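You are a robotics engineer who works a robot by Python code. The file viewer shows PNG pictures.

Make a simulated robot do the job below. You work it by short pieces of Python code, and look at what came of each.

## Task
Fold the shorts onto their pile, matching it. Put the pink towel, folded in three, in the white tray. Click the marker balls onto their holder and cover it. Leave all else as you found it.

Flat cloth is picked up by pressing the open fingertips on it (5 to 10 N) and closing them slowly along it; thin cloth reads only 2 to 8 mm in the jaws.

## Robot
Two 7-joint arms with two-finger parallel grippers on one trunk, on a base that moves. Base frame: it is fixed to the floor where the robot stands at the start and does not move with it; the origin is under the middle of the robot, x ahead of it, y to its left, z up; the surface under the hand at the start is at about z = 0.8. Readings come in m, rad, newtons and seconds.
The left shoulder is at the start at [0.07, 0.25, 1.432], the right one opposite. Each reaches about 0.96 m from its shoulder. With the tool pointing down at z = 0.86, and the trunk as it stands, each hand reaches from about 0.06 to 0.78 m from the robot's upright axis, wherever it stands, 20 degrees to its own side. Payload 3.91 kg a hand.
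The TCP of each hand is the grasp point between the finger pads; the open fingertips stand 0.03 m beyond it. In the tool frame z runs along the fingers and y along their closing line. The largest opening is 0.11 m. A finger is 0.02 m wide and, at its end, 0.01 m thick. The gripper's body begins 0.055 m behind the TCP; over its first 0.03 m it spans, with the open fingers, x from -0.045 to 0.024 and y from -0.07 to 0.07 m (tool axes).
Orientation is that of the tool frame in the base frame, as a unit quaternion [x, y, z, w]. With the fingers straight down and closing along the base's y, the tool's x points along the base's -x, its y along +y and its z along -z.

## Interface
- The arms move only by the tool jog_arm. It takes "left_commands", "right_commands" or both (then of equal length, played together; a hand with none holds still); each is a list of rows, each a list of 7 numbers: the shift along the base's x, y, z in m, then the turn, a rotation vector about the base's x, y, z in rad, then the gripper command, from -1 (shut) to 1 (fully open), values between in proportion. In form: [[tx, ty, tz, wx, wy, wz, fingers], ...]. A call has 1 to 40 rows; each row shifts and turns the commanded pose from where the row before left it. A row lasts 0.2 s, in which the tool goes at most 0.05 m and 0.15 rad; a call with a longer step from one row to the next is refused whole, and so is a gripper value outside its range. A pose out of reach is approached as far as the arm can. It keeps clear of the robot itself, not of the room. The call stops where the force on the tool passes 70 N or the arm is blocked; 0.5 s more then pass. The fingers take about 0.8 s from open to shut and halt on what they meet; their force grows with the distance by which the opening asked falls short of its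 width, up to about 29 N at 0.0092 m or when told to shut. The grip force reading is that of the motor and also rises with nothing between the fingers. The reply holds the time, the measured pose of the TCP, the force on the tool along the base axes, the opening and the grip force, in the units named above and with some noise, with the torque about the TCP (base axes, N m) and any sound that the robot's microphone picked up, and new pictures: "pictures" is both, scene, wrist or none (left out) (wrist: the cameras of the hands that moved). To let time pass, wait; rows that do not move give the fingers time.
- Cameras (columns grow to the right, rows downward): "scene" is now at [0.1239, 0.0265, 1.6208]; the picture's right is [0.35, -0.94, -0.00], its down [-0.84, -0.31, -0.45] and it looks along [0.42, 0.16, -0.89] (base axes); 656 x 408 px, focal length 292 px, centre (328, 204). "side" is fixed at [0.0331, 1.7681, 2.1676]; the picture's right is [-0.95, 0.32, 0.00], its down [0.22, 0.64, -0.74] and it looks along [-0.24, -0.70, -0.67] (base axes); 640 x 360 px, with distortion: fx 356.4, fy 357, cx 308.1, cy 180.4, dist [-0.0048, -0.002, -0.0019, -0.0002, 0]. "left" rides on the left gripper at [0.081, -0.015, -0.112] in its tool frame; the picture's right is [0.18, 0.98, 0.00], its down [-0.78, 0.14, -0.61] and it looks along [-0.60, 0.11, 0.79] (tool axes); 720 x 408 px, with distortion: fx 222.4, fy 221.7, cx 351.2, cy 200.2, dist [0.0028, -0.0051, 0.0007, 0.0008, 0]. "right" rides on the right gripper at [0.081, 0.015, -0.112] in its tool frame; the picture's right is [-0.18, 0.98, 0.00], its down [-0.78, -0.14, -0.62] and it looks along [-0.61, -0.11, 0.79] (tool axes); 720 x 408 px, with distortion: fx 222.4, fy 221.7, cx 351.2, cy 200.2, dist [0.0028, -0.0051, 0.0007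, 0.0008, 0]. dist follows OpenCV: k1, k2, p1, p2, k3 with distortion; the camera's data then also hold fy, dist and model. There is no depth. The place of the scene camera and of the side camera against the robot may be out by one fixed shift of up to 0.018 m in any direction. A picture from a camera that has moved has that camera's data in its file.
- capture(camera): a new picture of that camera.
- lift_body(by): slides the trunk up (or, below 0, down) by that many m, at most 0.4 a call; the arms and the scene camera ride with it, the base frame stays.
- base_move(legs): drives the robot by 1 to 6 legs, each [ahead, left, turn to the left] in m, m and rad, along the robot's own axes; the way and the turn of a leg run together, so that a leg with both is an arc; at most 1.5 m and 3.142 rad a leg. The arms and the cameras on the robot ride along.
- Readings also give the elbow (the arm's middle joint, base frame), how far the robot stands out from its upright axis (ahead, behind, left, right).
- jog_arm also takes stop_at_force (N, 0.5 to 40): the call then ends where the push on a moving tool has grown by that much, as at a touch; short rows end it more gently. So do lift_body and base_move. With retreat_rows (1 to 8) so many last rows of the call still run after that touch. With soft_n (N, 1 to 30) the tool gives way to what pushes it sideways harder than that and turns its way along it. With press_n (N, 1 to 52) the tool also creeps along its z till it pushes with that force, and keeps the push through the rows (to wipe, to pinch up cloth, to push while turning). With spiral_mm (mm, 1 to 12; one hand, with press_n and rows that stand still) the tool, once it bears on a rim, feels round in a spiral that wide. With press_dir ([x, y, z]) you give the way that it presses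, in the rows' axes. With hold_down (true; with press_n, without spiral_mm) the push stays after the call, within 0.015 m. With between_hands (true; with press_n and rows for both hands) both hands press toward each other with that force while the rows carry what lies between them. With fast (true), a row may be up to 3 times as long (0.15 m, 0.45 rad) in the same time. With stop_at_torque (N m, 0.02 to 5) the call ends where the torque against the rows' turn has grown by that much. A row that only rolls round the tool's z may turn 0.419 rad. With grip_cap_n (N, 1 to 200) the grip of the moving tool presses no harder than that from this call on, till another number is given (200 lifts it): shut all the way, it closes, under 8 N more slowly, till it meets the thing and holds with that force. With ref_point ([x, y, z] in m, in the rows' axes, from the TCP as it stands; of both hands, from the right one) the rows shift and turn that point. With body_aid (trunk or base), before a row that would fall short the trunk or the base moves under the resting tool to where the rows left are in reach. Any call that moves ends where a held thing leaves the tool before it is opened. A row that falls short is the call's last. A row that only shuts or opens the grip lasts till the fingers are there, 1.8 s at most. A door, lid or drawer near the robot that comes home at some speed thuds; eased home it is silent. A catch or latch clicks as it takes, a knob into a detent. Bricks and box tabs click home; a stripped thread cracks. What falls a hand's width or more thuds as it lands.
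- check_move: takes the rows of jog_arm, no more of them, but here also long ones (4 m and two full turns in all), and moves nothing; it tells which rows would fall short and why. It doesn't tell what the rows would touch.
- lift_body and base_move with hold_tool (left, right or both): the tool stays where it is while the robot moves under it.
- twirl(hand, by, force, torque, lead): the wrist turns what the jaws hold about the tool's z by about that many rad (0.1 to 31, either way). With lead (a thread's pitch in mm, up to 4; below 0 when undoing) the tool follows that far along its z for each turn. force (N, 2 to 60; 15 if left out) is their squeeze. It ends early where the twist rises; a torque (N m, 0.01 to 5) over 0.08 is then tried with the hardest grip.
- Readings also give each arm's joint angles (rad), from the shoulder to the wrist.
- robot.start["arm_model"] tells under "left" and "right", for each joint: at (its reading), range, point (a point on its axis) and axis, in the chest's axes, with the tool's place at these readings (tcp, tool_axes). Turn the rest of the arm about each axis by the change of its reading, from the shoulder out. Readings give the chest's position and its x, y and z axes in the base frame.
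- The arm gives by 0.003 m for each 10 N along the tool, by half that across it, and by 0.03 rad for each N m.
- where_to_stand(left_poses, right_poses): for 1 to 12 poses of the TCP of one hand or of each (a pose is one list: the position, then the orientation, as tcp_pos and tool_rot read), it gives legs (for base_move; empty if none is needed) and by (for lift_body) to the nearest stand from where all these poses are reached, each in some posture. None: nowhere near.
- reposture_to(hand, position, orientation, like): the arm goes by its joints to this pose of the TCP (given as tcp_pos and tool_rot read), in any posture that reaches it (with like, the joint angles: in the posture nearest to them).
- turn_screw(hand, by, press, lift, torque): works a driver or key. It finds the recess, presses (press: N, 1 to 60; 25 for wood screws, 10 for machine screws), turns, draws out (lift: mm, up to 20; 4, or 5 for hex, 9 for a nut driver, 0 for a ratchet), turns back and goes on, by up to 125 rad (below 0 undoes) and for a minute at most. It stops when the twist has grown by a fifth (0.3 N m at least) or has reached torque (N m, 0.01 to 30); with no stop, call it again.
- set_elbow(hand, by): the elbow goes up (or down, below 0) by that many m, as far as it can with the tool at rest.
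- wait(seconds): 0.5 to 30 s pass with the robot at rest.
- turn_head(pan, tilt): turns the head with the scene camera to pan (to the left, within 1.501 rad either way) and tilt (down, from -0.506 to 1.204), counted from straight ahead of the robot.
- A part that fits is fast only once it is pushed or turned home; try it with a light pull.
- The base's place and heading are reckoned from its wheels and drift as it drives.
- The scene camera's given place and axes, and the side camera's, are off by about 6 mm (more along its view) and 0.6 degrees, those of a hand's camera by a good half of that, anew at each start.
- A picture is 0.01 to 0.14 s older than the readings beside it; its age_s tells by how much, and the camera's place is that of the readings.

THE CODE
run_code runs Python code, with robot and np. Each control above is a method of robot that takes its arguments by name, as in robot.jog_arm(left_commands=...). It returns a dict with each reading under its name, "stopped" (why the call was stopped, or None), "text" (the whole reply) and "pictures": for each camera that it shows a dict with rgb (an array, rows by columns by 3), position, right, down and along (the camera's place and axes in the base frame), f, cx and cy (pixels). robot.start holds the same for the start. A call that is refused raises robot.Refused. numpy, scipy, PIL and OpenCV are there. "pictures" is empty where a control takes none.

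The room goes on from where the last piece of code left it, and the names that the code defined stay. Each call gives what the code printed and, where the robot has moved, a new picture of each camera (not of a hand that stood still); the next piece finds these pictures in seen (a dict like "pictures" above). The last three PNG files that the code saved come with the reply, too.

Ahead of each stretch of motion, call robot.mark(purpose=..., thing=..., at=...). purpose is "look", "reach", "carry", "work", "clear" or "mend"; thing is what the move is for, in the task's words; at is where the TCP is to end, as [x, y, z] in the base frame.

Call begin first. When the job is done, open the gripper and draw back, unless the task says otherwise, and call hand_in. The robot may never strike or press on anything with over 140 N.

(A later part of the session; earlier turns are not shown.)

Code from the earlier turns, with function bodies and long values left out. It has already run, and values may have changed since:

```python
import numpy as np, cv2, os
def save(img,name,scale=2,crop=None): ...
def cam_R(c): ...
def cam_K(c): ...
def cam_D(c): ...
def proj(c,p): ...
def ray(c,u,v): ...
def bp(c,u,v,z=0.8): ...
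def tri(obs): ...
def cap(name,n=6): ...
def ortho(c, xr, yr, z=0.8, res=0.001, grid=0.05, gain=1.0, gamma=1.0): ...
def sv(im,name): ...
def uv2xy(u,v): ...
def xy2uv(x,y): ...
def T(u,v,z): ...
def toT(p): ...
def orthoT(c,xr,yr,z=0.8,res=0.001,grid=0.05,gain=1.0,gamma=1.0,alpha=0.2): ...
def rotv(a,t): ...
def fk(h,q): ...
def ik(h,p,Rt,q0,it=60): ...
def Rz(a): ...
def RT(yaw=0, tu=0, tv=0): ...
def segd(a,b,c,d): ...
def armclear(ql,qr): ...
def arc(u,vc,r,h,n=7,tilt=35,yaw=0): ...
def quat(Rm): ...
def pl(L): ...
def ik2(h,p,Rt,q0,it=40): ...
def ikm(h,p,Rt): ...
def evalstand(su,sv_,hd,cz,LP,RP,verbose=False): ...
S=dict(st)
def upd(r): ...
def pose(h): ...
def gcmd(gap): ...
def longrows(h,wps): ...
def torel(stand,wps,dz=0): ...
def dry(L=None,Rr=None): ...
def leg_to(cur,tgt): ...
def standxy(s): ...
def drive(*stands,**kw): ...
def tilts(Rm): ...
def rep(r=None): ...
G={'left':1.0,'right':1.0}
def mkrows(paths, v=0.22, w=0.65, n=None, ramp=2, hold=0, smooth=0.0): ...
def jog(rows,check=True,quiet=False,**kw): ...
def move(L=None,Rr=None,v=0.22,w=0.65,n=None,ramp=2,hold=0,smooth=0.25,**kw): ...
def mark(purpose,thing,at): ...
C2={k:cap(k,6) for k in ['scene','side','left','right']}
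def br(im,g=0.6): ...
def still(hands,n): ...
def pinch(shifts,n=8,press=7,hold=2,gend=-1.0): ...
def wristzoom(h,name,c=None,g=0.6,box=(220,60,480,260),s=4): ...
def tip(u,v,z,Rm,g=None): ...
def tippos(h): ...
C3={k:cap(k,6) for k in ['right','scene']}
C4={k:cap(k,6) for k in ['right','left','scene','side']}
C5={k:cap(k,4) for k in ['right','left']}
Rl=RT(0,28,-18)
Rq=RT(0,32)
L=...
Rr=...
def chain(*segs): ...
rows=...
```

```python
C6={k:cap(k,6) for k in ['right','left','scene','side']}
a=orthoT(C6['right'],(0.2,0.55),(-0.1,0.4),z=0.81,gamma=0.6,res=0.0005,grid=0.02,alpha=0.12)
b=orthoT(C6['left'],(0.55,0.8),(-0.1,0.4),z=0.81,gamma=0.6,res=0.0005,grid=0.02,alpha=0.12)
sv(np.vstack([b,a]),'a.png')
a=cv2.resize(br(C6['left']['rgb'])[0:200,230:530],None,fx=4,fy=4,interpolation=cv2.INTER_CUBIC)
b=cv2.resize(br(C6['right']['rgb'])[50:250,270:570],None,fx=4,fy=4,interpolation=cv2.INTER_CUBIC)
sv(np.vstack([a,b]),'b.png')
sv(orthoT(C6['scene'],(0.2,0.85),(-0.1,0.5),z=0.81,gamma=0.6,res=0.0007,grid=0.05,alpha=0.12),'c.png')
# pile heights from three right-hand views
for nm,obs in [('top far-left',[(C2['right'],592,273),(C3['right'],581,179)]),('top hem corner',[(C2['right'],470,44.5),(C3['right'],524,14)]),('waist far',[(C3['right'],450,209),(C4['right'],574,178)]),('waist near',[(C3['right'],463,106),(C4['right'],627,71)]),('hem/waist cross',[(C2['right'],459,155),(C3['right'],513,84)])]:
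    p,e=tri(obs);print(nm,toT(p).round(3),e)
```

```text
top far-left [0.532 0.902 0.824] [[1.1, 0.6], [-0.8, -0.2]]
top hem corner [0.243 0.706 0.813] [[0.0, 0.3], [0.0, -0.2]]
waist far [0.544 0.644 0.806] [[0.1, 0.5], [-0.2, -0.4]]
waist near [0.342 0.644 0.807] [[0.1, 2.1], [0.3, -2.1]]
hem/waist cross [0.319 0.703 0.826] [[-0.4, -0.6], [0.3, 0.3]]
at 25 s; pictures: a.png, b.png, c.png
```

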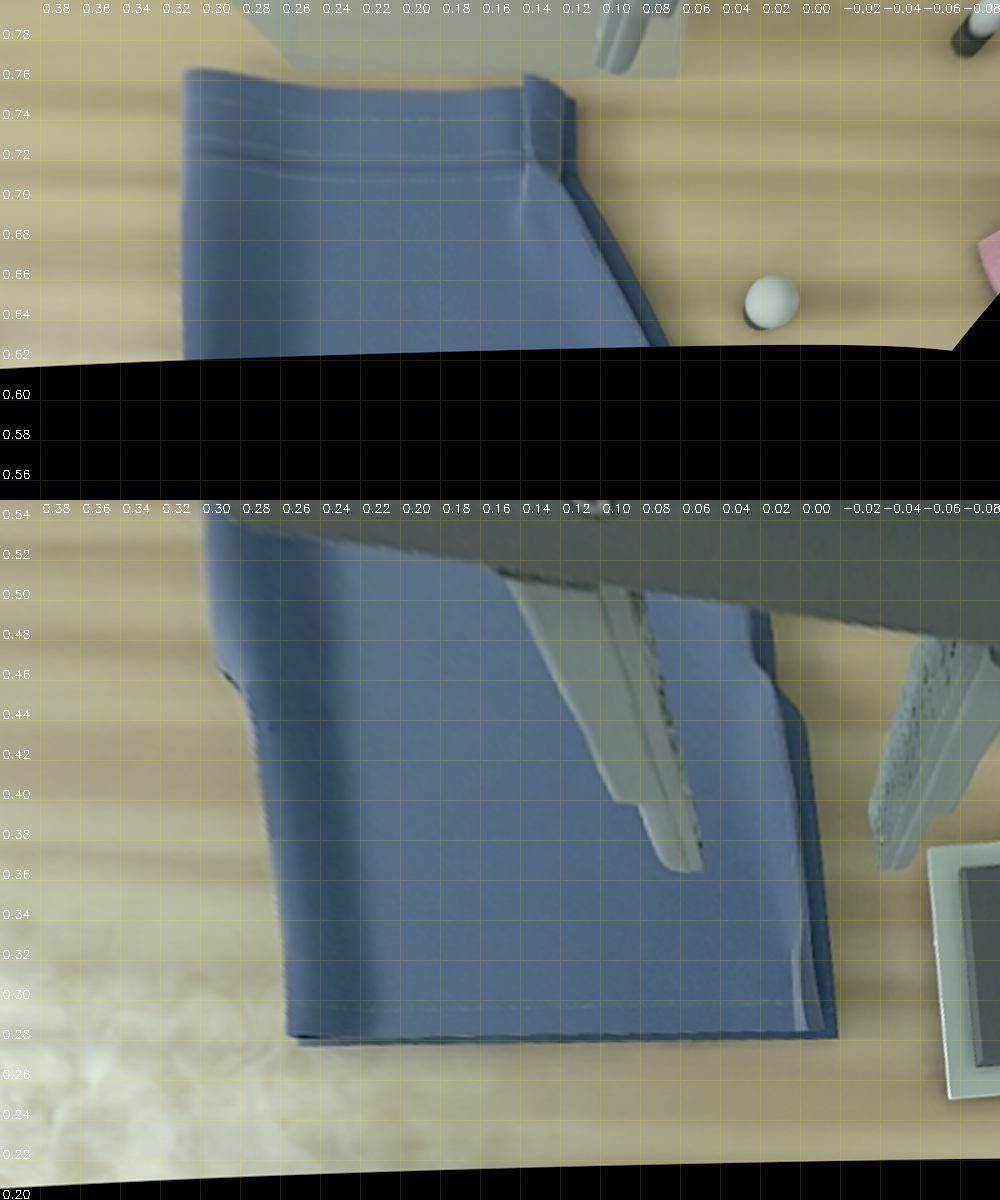

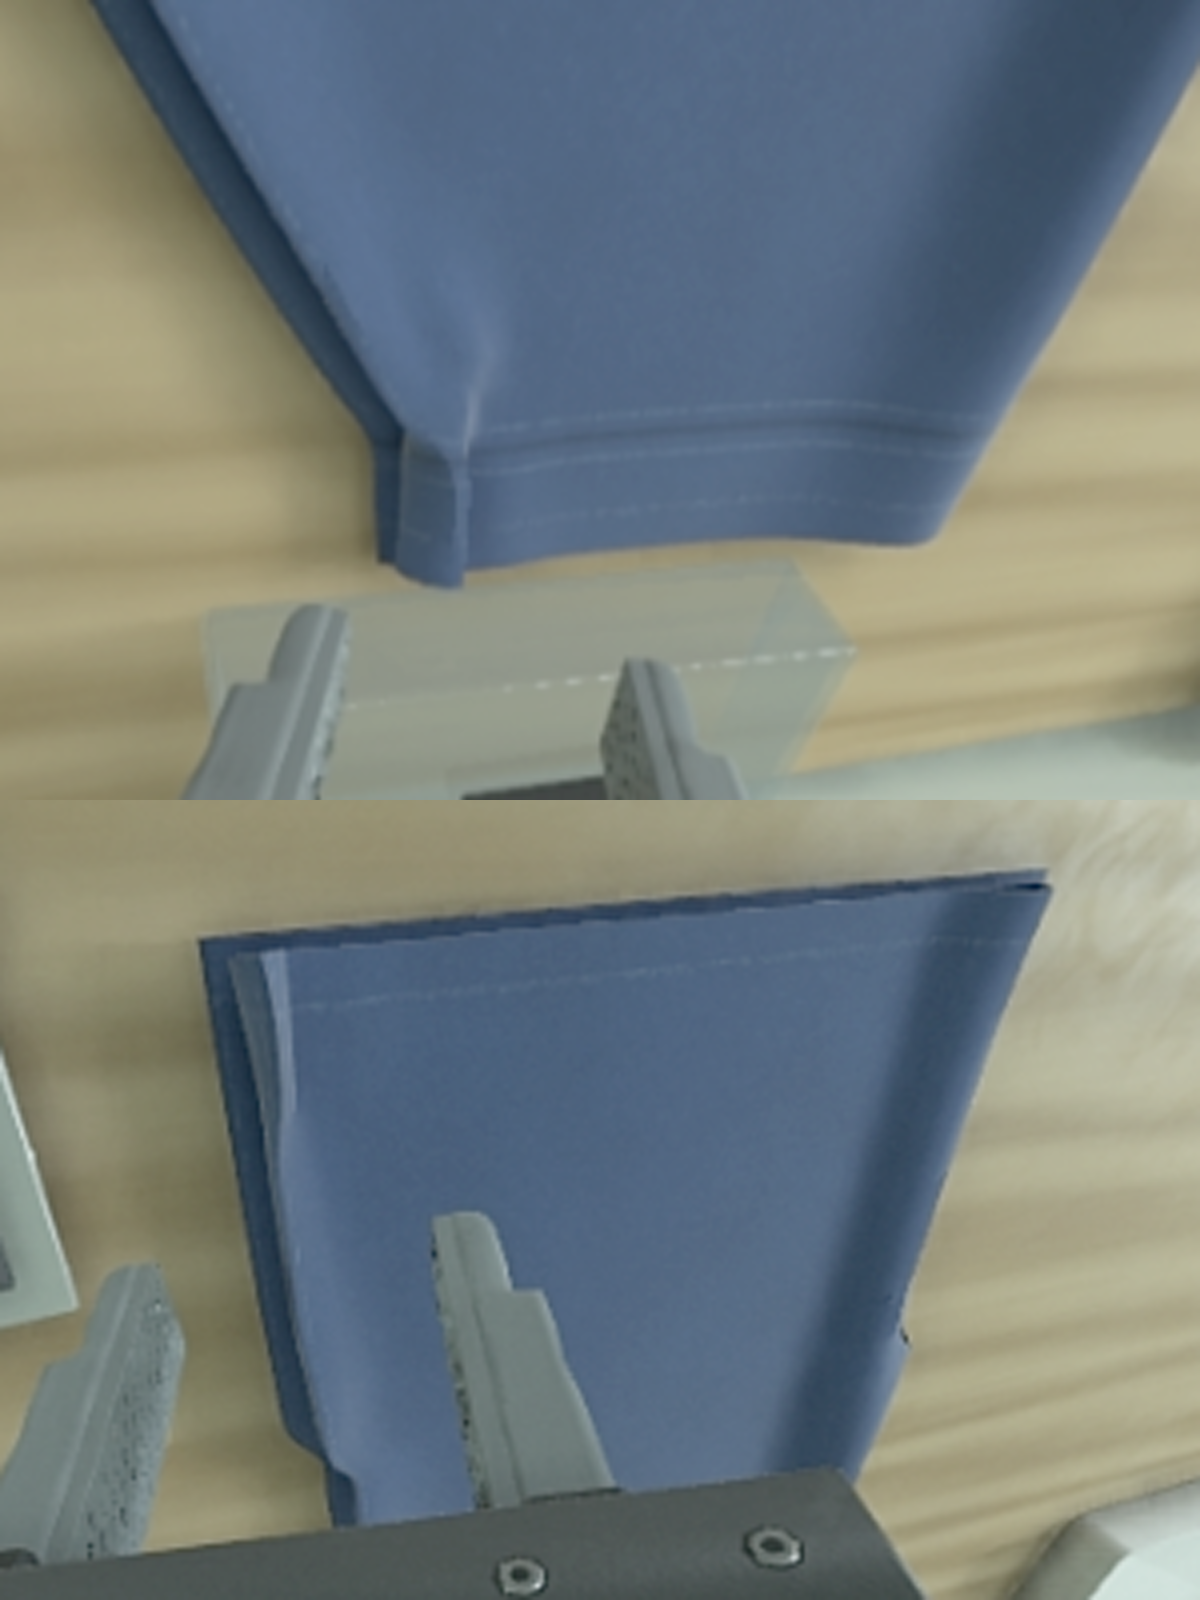

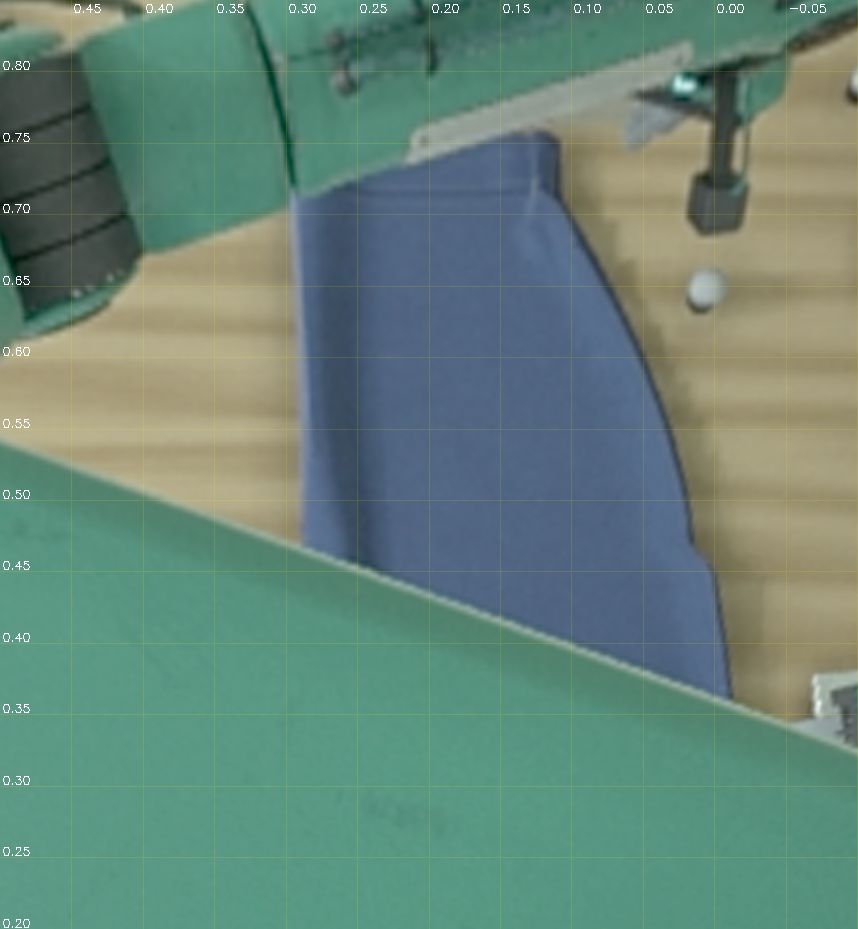

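```python
s0=(0.099,0.257,-20.3)
for yl in [90,-90]:
  for s3 in [(-0.14,1.0,-20),(-0.14,1.05,-27),(-0.14,1.10,-33),(-0.14,0.95,-15)]:
    L=[tip(0.478,0.262,0.86,RT(yl)),tip(0.478,0.262,0.803,RT(yl)),tip(0.478,0.262,1.08,RT(yl))]
    Rr=[tip(0.482,0.04,0.86,RT(90)),tip(0.482,0.04,0.803,RT(90)),tip(0.482,0.04,1.08,RT(90))]
    L+=torel(s3,[tip(0.495,0.60,1.13,RT(yl-90,-25)),tip(0.495,0.64,1.06,RT(yl-90,-30)),tip(0.495,0.88,0.85,RT(yl-90,-40)),tip(0.495,0.92,0.92,RT(yl-90,-30))])
    Rr+=torel(s3,[tip(0.273,0.60,1.13,RT(0,-25)),tip(0.273,0.64,1.06,RT(0,-30)),tip(0.273,0.88,0.85,RT(0,-40)),tip(0.273,0.92,0.92,RT(0,-30))])
    print(yl,s3,dry(L,Rr)[:420]);print()
sv(orthoT(C3['right'],(0.18,0.6),(0.55,1.1),z=0.824,gamma=0.6,res=0.0005,grid=0.02,alpha=0.12),'a.png')
```

```text
90 (-0.14, 1.0, -20) left hand would fall short: row 3, 4 (row 3: joint 6, 7 at its end (1 is at the shoulder); short by 0.063 m and 0.0 rad; another posture of the arm reaches the last pose; with body_aid the robot looks for a place from which the rows are in reach)

90 (-0.14, 1.05, -27) left hand would fall short: row 3, 4 (row 3: joint 6, 7 at its end (1 is at the shoulder); short by 0.063 m and 0.0 rad; another posture of the arm reaches the last pose; with body_aid the robot looks for a place from which the rows are in reach)

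90 (-0.14, 1.1, -33) left hand would fall short: row 3, 4 (row 3: joint 6, 7 at its end (1 is at the shoulder); short by 0.063 m and 0.0 rad; another posture of the arm reaches the last pose; with body_aid the robot looks for a place from which the rows are in reach)

90 (-0.14, 0.95, -15) left hand would fall short: row 3, 4 (row 3: joint 6, 7 at its end (1 is at the shoulder); short by 0.063 m and 0.0 rad; another posture of the arm reaches the last pose; with body_aid the robot looks for a place from which the rows are in reach)

-90 (-0.14, 1.0, -20) every row is in reach

-90 (-0.14, 1.05, -27) every row is in reach

-90 (-0.14, 1.1, -33) every row is in reach

-90 (-0.14, 0.95, -15) every row is in reach
at 25 s; pictures: scene, side, a.png
```

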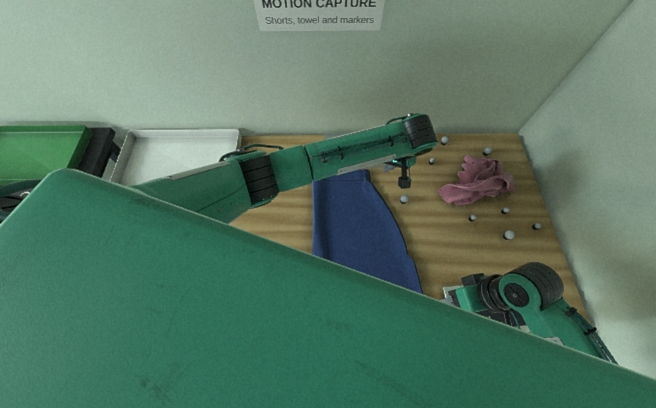

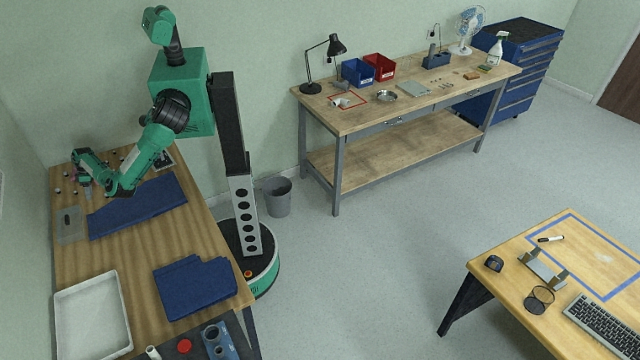

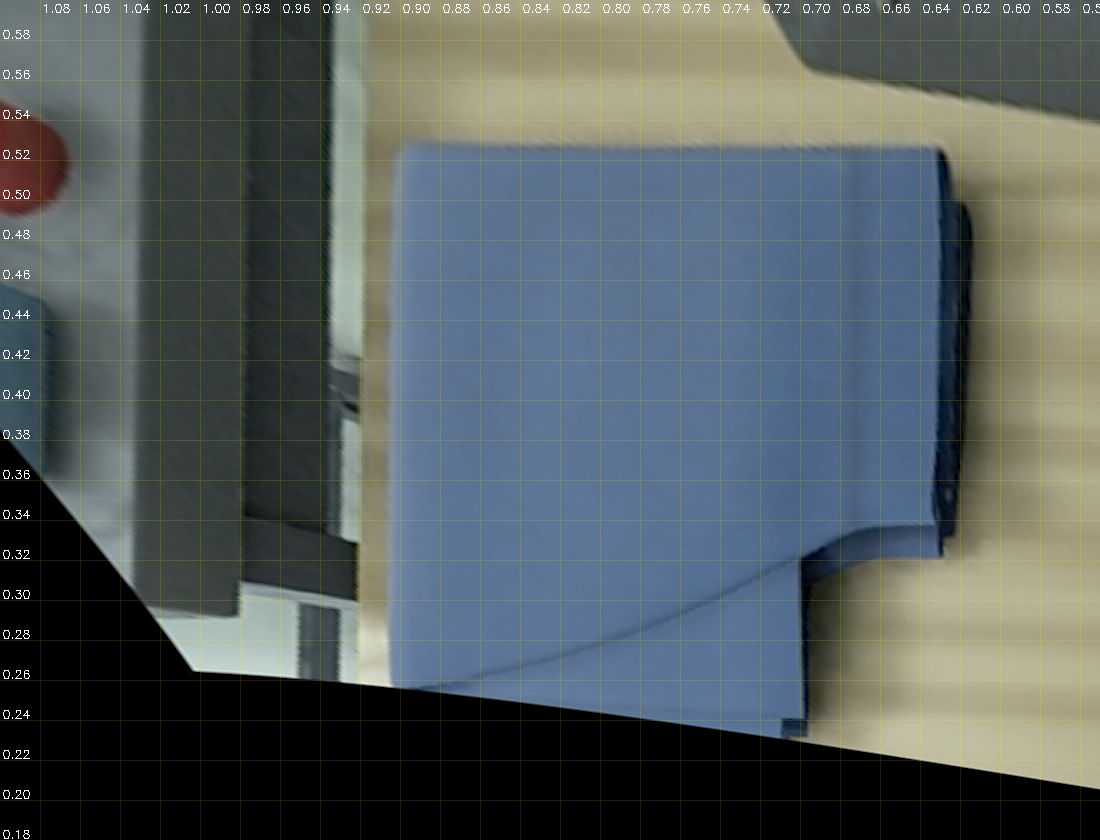

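```python
def pair(cu,cv,z,phi,tilt,half=0.111,yl=90,yr=90):
    d=np.array([-np.sin(np.radians(phi)),np.cos(np.radians(phi))])*half
    Rl=Rz(np.radians(phi))@RT(yl,0,-tilt);Rq=Rz(np.radians(phi))@RT(yr,0,-tilt)
    return tip(cu+d[0],cv+d[1],z,Rl),tip(cu-d[0],cv-d[1],z,Rq)
def unz(ws): return [w[0] for w in ws],[w[1] for w in ws]
for yl in [90,80]:
  for s3 in [(-0.14,1.0,-20.3),(-0.14,0.95,-15)]:
    A=unz([pair(0.48,0.151,0.86,1,0,yl=yl),pair(0.48,0.151,0.803,1,0,yl=yl),pair(0.48,0.151,0.93,0,0,yl=yl),pair(0.495,0.14,1.06,-15,0,yl=yl),pair(0.56,0.03,1.16,-50,10,yl=yl)])
    B=unz([pair(0.384,0.60,1.16,-90,25,yl=yl),pair(0.384,0.64,1.06,-90,30,yl=yl),pair(0.384,0.88,0.85,-90,40,yl=yl),pair(0.384,0.92,0.92,-90,30,yl=yl)])
    print(yl,s3,dry(A[0]+torel(s3,B[0]),A[1]+torel(s3,B[1]))[:420]);print()
```

```text
90 (-0.14, 1.0, -20.3) every row is in reach

90 (-0.14, 0.95, -15) every row is in reach

80 (-0.14, 1.0, -20.3) every row is in reach

80 (-0.14, 0.95, -15) every row is in reach
at 25 s; pictures: scene, side
```

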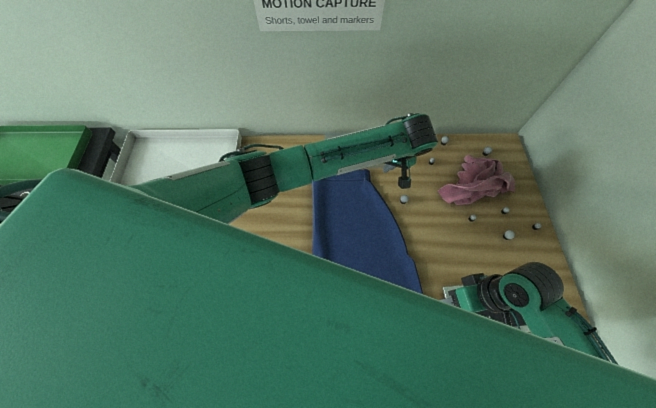

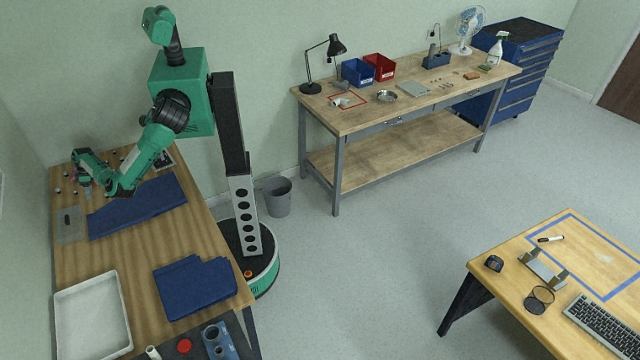

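```python
l,rr=pair(0.48,0.151,0.85,1,0)
mark('reach','shorts',T(0.48,0.151,0.835))
r=move(L=[(l[0],l[1],gcmd(0.062))],Rr=[(rr[0],rr[1],gcmd(0.062))],w=0.7)
C7={k:cap(k,4) for k in ['right','left']}
sv(orthoT(C7['right'],(0.25,0.8),(-0.08,0.4),z=0.808,gamma=0.6,res=0.0006,grid=0.02,alpha=0.12),'a.png')
sv(orthoT(C7['left'],(0.25,0.8),(-0.08,0.4),z=0.812,gamma=0.6,res=0.0006,grid=0.02,alpha=0.12),'b.png')
```

```text
t 28.5 stopped None base [0.099 0.257] -20.3 chest z 1.4316
   left [0.478  0.2634 0.8798] [91.1  0.4 -0.1] gap 0.0608 gf 0.1 F [ 0.2 -0.  -0.2]
   right [0.4813 0.0396 0.8796] [91.2  0.3  0.1] gap 0.0608 gf 0.0 F [-0.2 -0.2  0.2]
   extra: ["left joints allow a turn about the tool's z of: [6.283, -0.873]", "right joints allow a turn about the tool's z of: [3.142, -2.793]"]
at 28 s; pictures: scene, right, left, side, a.png, b.png
```

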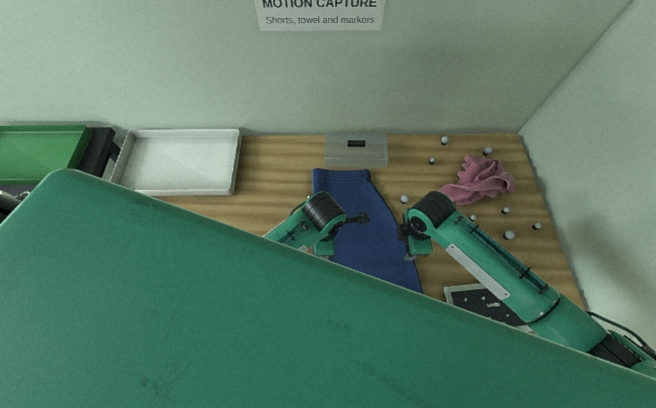

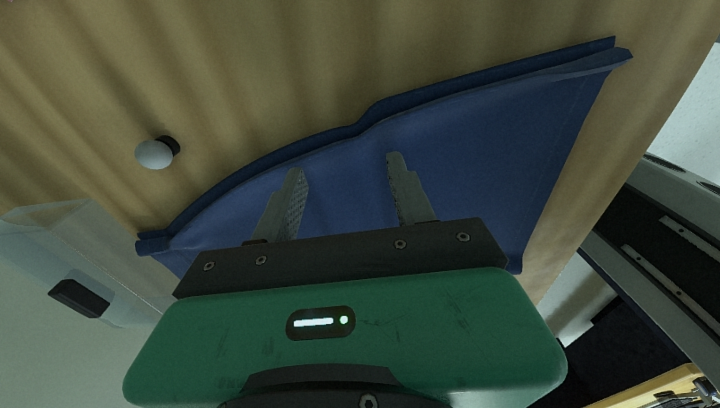

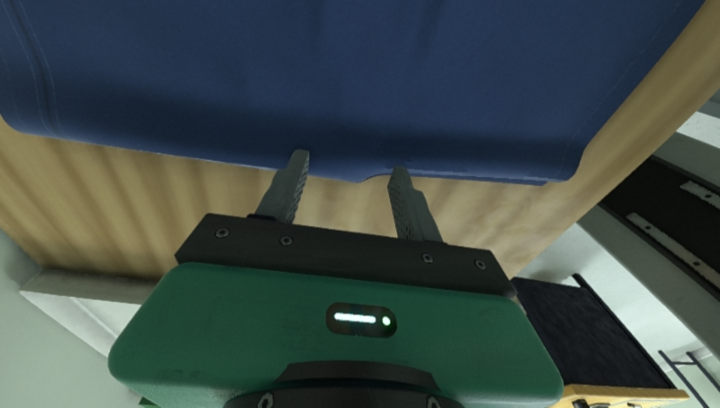

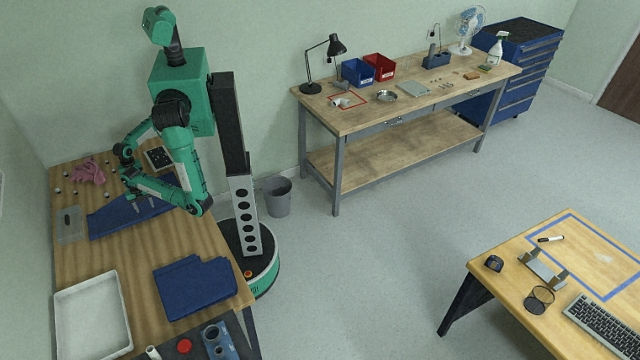

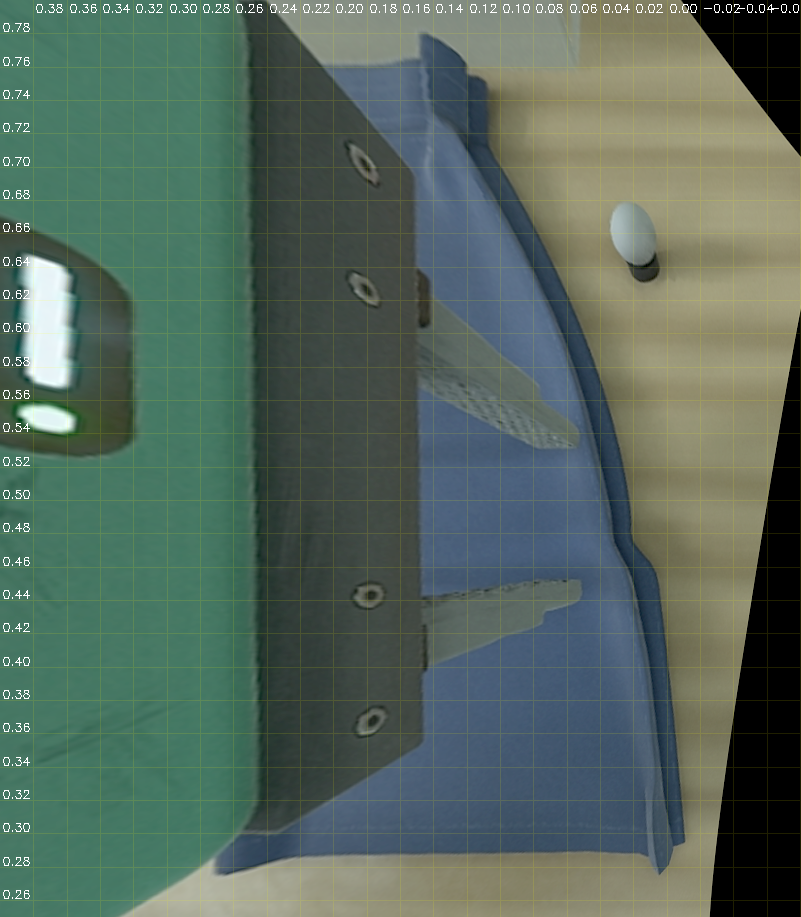

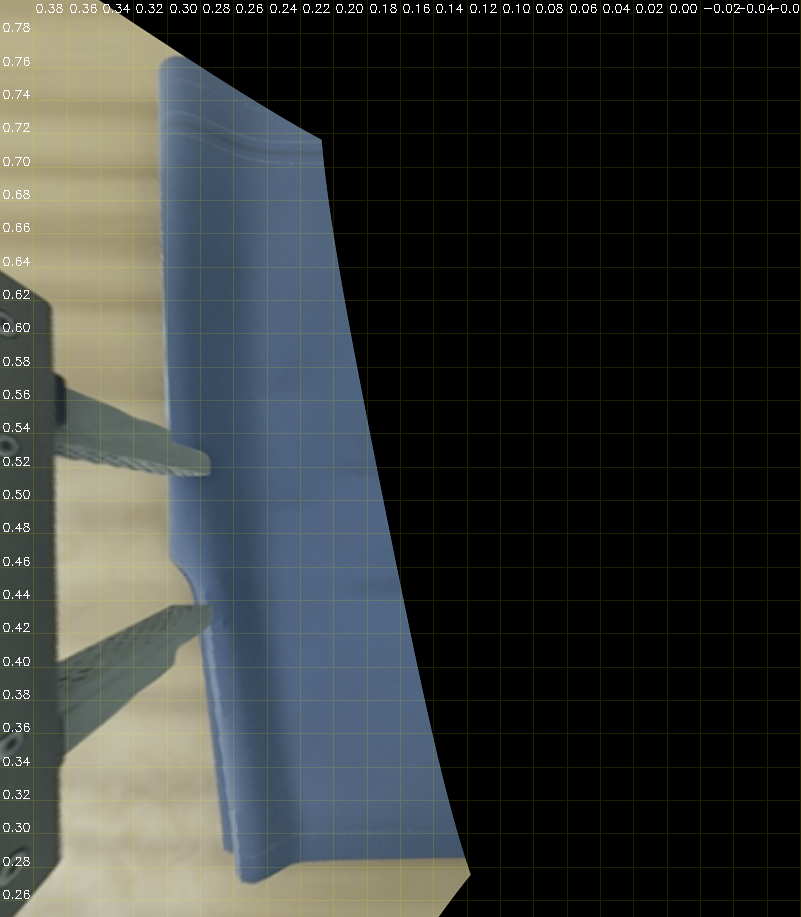

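```python
l,rr=pair(0.4825,0.155,0.813,1.2,0,half=0.108)
r=move(L=[l],Rr=[rr],v=0.12,quiet=True)
r=jog(still(['left','right'],6),press_n=9,check=False)
mark('work','shorts',T(0.4825,0.155,0.835))
r=pinch({'left':np.zeros(3),'right':np.zeros(3)},n=10,press=9,hold=3)
wristzoom('left','a.png',box=(150,30,560,260),s=3);wristzoom('right','b.png',box=(150,30,560,260),s=3);
```

```text
t 31.3 stopped None base [0.099 0.257] -20.3 chest z 1.4319
   left [0.4799 0.2631 0.8339] [91.2 -0.1 -0.2] gap 0.0608 gf 0.0 F [0.5 0.9 8.6]
   right [0.4848 0.0472 0.8338] [91.1 -0.2 -0.1] gap 0.0608 gf 0.3 F [-0.8 -1.3  8.5]
   extra: ["left joints allow a turn about the tool's z of: [6.283, -0.873]", "right joints allow a turn about the tool's z of: [3.142, -2.793]"]
t 36.1 stopped None base [0.099 0.257] -20.3 chest z 1.4317
   left [0.4799 0.2626 0.8351] [91.5 -0.6  0.1] gap 0.0075 gf 26.4 F [ 0.  -0.4  8.5]
   right [0.4851 0.0482 0.8341] [91.5 -0.1 -0.2] gap 0.0078 gf 26.6 F [-1.2  0.8  8.8]
   extra: ["left joints allow a turn about the tool's z of: [6.283, -0.873]", "right joints allow a turn about the tool's z of: [3.142, -2.793]"]
at 36 s; pictures: scene, right, left, side, a.png, b.png
```

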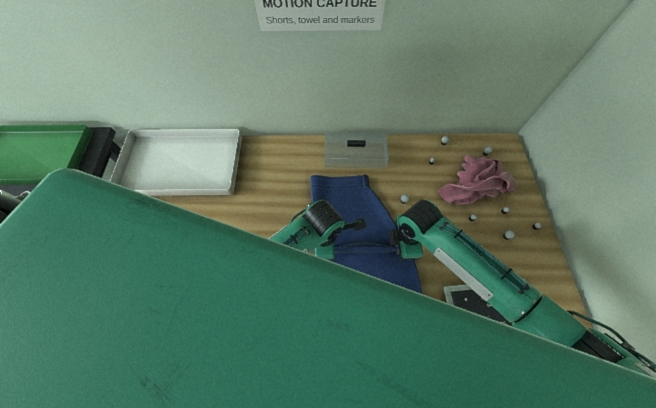

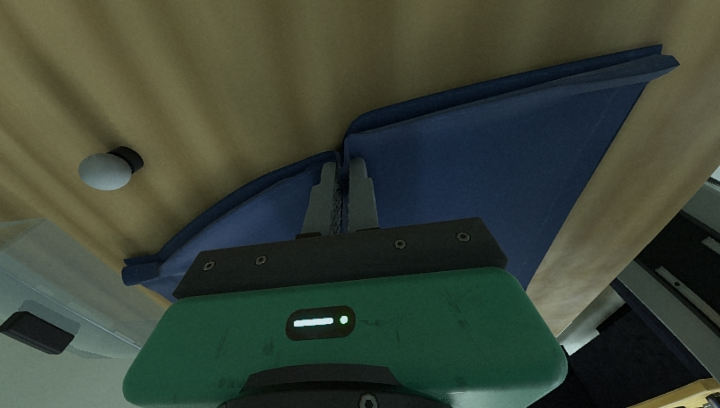

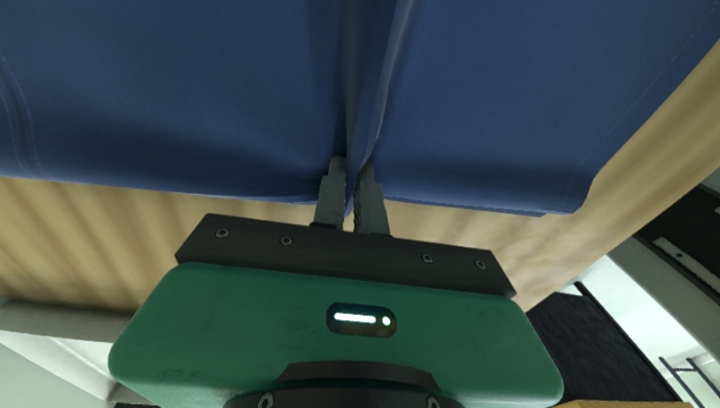

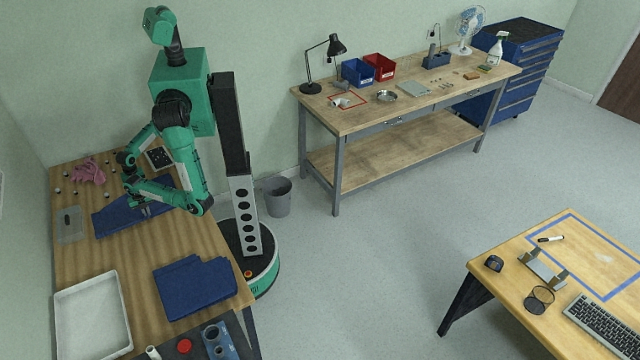

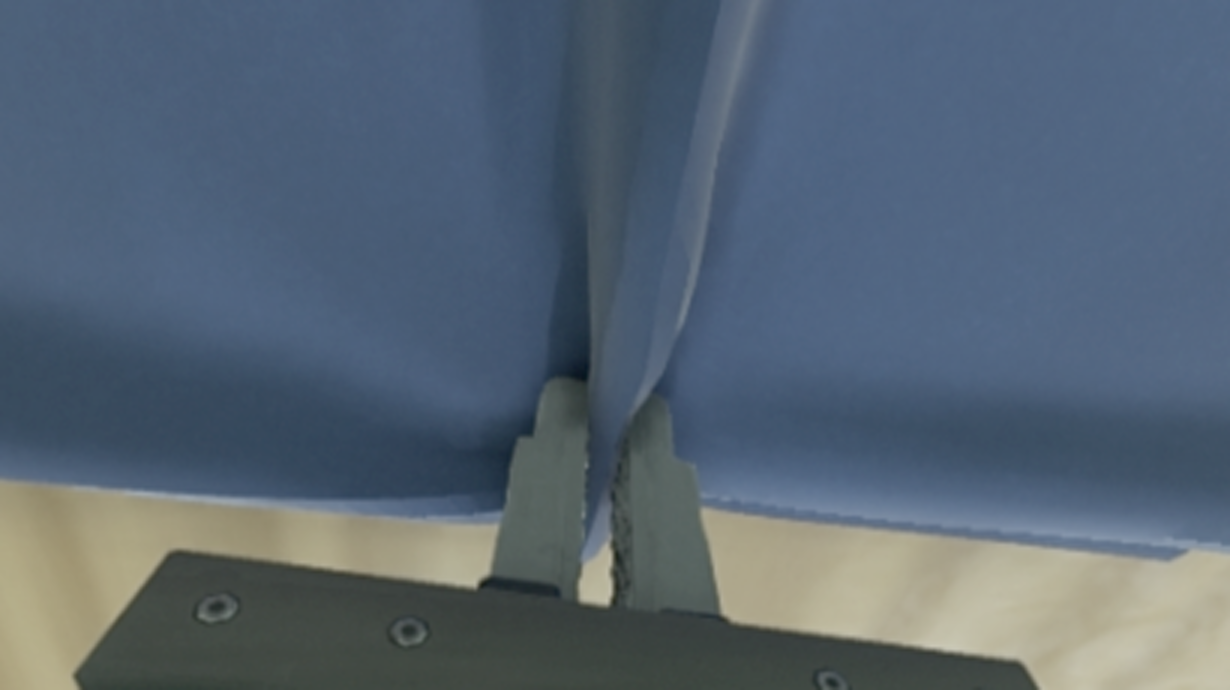

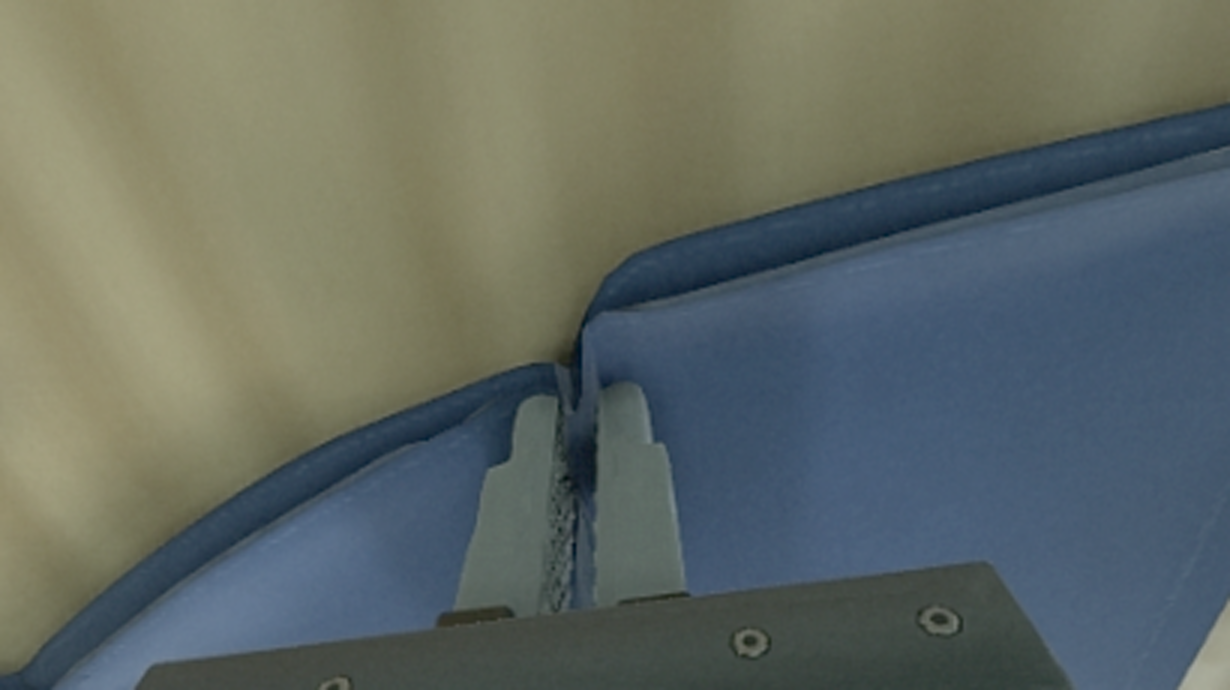

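```python
s3=(-0.14,1.0,-20.3);HF=0.107
A=unz([pair(0.4825,0.155,0.93,0,0,half=HF),pair(0.495,0.145,1.06,-15,0,half=HF),pair(0.555,0.04,1.15,-50,10,half=HF)])
B=unz([pair(0.39,0.61,1.15,-90,25,half=HF)])
L=A[0]+torel(s3,B[0]);Rr=A[1]+torel(s3,B[1])
mark('carry','shorts',L[-1][0])
rows=mkrows({'left':L,'right':Rr},v=0.16,w=0.5,smooth=0.35,ramp=3)
# keep the hands' spacing through the smoothed turn
pl_=pose('left')[0]+np.cumsum(np.array(rows['left'])[:,:3],0);pr_=pose('right')[0]+np.cumsum(np.array(rows['right'])[:,:3],0)
print(len(pl_),np.linalg.norm(pl_-pr_,axis=1).round(3))
r=jog(rows)
```

```text
26 [0.214 0.214 0.214 0.214 0.214 0.213 0.212 0.212 0.212 0.21  0.208 0.205
 0.204 0.205 0.207 0.208 0.207 0.206 0.203 0.201 0.201 0.203 0.206 0.21
 0.212 0.214]
t 42.4 stopped None base [0.099 0.257] -20.3 chest z 1.4309
   left [ 0.7359 -0.1199  1.172 ] [ -0.1 -24.9  -0.3] gap 0.007 gf 25.7 F [-0.1  0.  -1.4]
   right [ 0.5216 -0.1226  1.1731] [ -0.2 -24.8   0.2] gap 0.0073 gf 25.3 F [ 0.3 -0.3 -1. ]
   extra: ["left joints allow a turn about the tool's z of: [4.189, -1.92]", "right joints allow a turn about the tool's z of: [2.094, -4.014]"]
at 43 s; pictures: scene, right, left, side
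```

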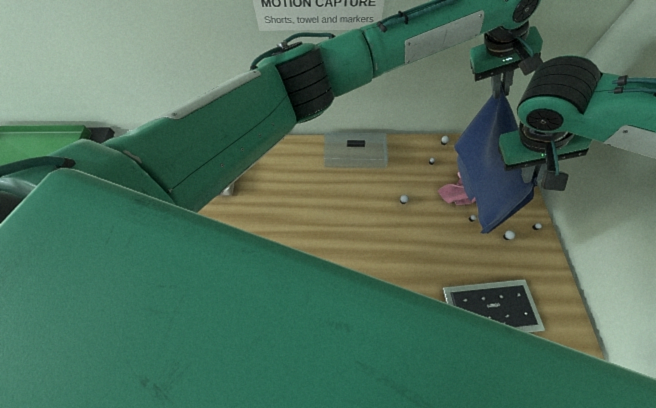

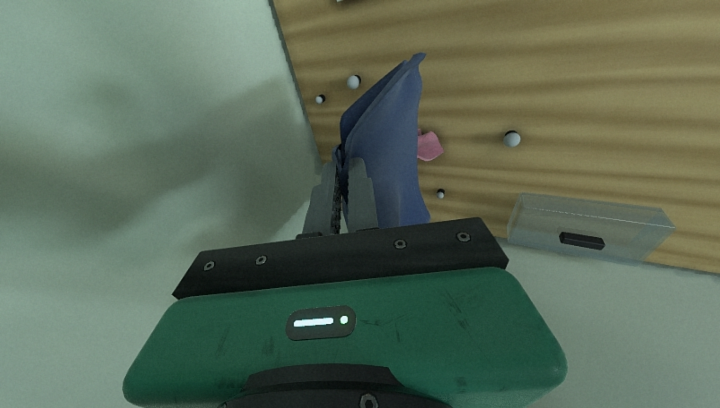

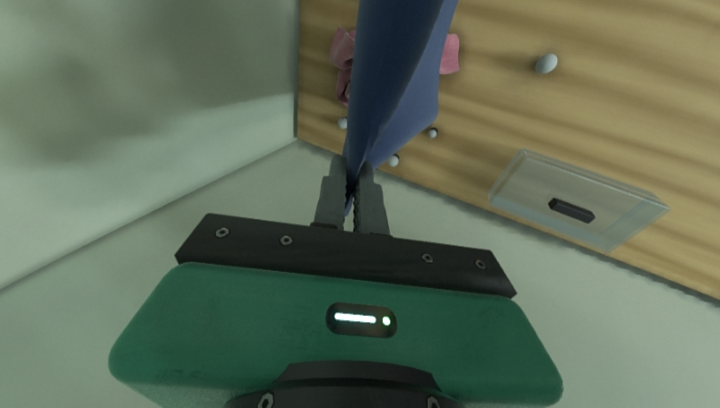

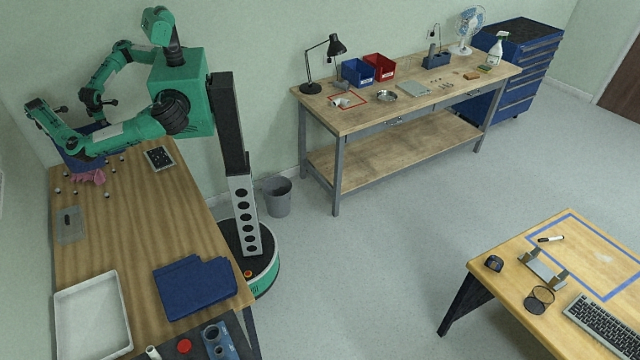

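```python
print(toT(np.array(S['right_elbow'])),toT(np.array(S['left_elbow'])),S['stands out'])
C8={k:cap(k,4) for k in ['right','left','scene','side']}
mark('carry','shorts',T(0.39,0.62,1.17))
r=drive((-0.145,0.72,-20.3),(-0.145,1.0,-20.3))
```

```text
[ 0.29759041 -0.33222914  1.4051    ] [0.58967704 0.30390064 1.3011    ] [0.77, 0.29, 0.31, 0.56]
t 49.0 stopped None base [-0.15   1.002] -20.8 chest z 1.4308
   left [0.4861 0.6151 1.1717] [ -0.7 -24.8   0. ] gap 0.007 gf 25.4 F [-0.2  0.2 -1.5]
   right [0.2715 0.6159 1.1729] [ -0.9 -24.8   0.5] gap 0.0073 gf 25.3 F [-0.1 -0.3 -1.4]
at 49 s; pictures: scene, right, left, side
```

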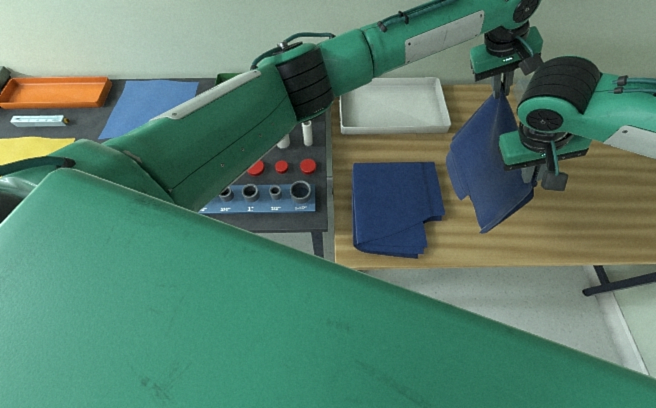

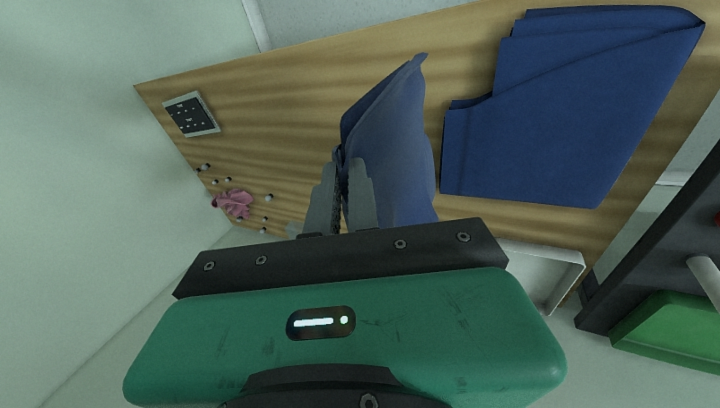

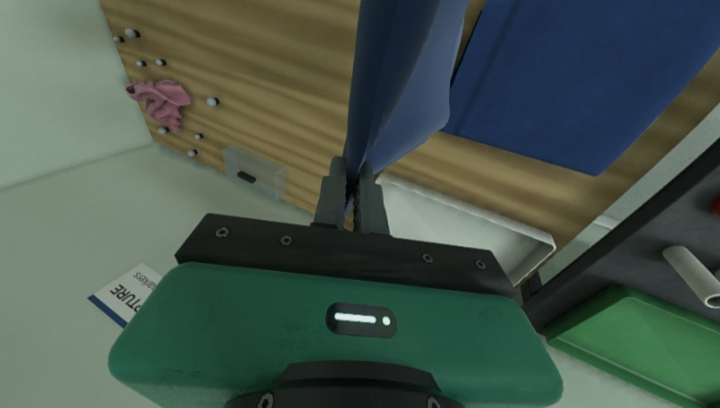

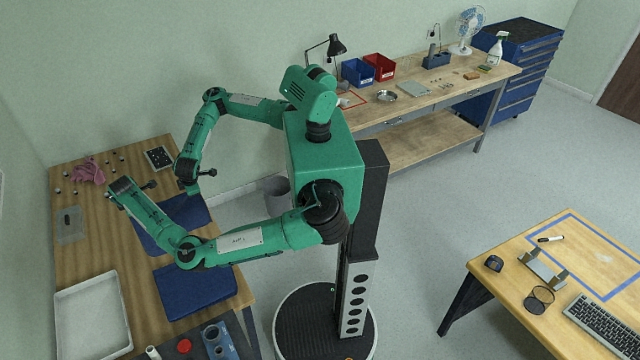

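```python
C9={k:cap(k,6) for k in ['right','left','scene','side']}
for k,nm in [('scene','a.png'),('right','b.png'),('left','c.png')]:
    sv(orthoT(C9[k],(0.16,0.66),(0.45,1.15),z=0.824,gamma=0.6,res=0.0006,grid=0.02,alpha=0.12),nm)
for nm,obs in [('far-left',[(C9['scene'],353.5,163),(C9['right'],596,207.5),(C9['left'],596,175.5)]),('red cap',[(C9['scene'],309,165),(C9['right'],722,219)]),('pipe top',[(C9['scene'],306.5,123.5),(C9['left'],713,302)]),('hem low corner',[(C9['scene'],484,232.5),(C9['right'],425,54)])]:
    p,e=tri(obs);print(nm,toT(p).round(3),e)
```

```text
far-left [0.522 0.896 0.832] [[-0.2, -0.6], [1.3, 0.1], [-1.2, -1.5]]
red cap [0.515 1.039 0.834] [[0.1, -0.7], [0.6, -1.6]]
pipe top [0.591 1.042 0.945] [[-0.4, -1.5], [0.1, -3.6]]
hem low corner [0.221 0.624 0.989] [[-1.7, -1.7], [-2.8, -4.4]]
at 53 s; pictures: a.png, b.png, c.png
```

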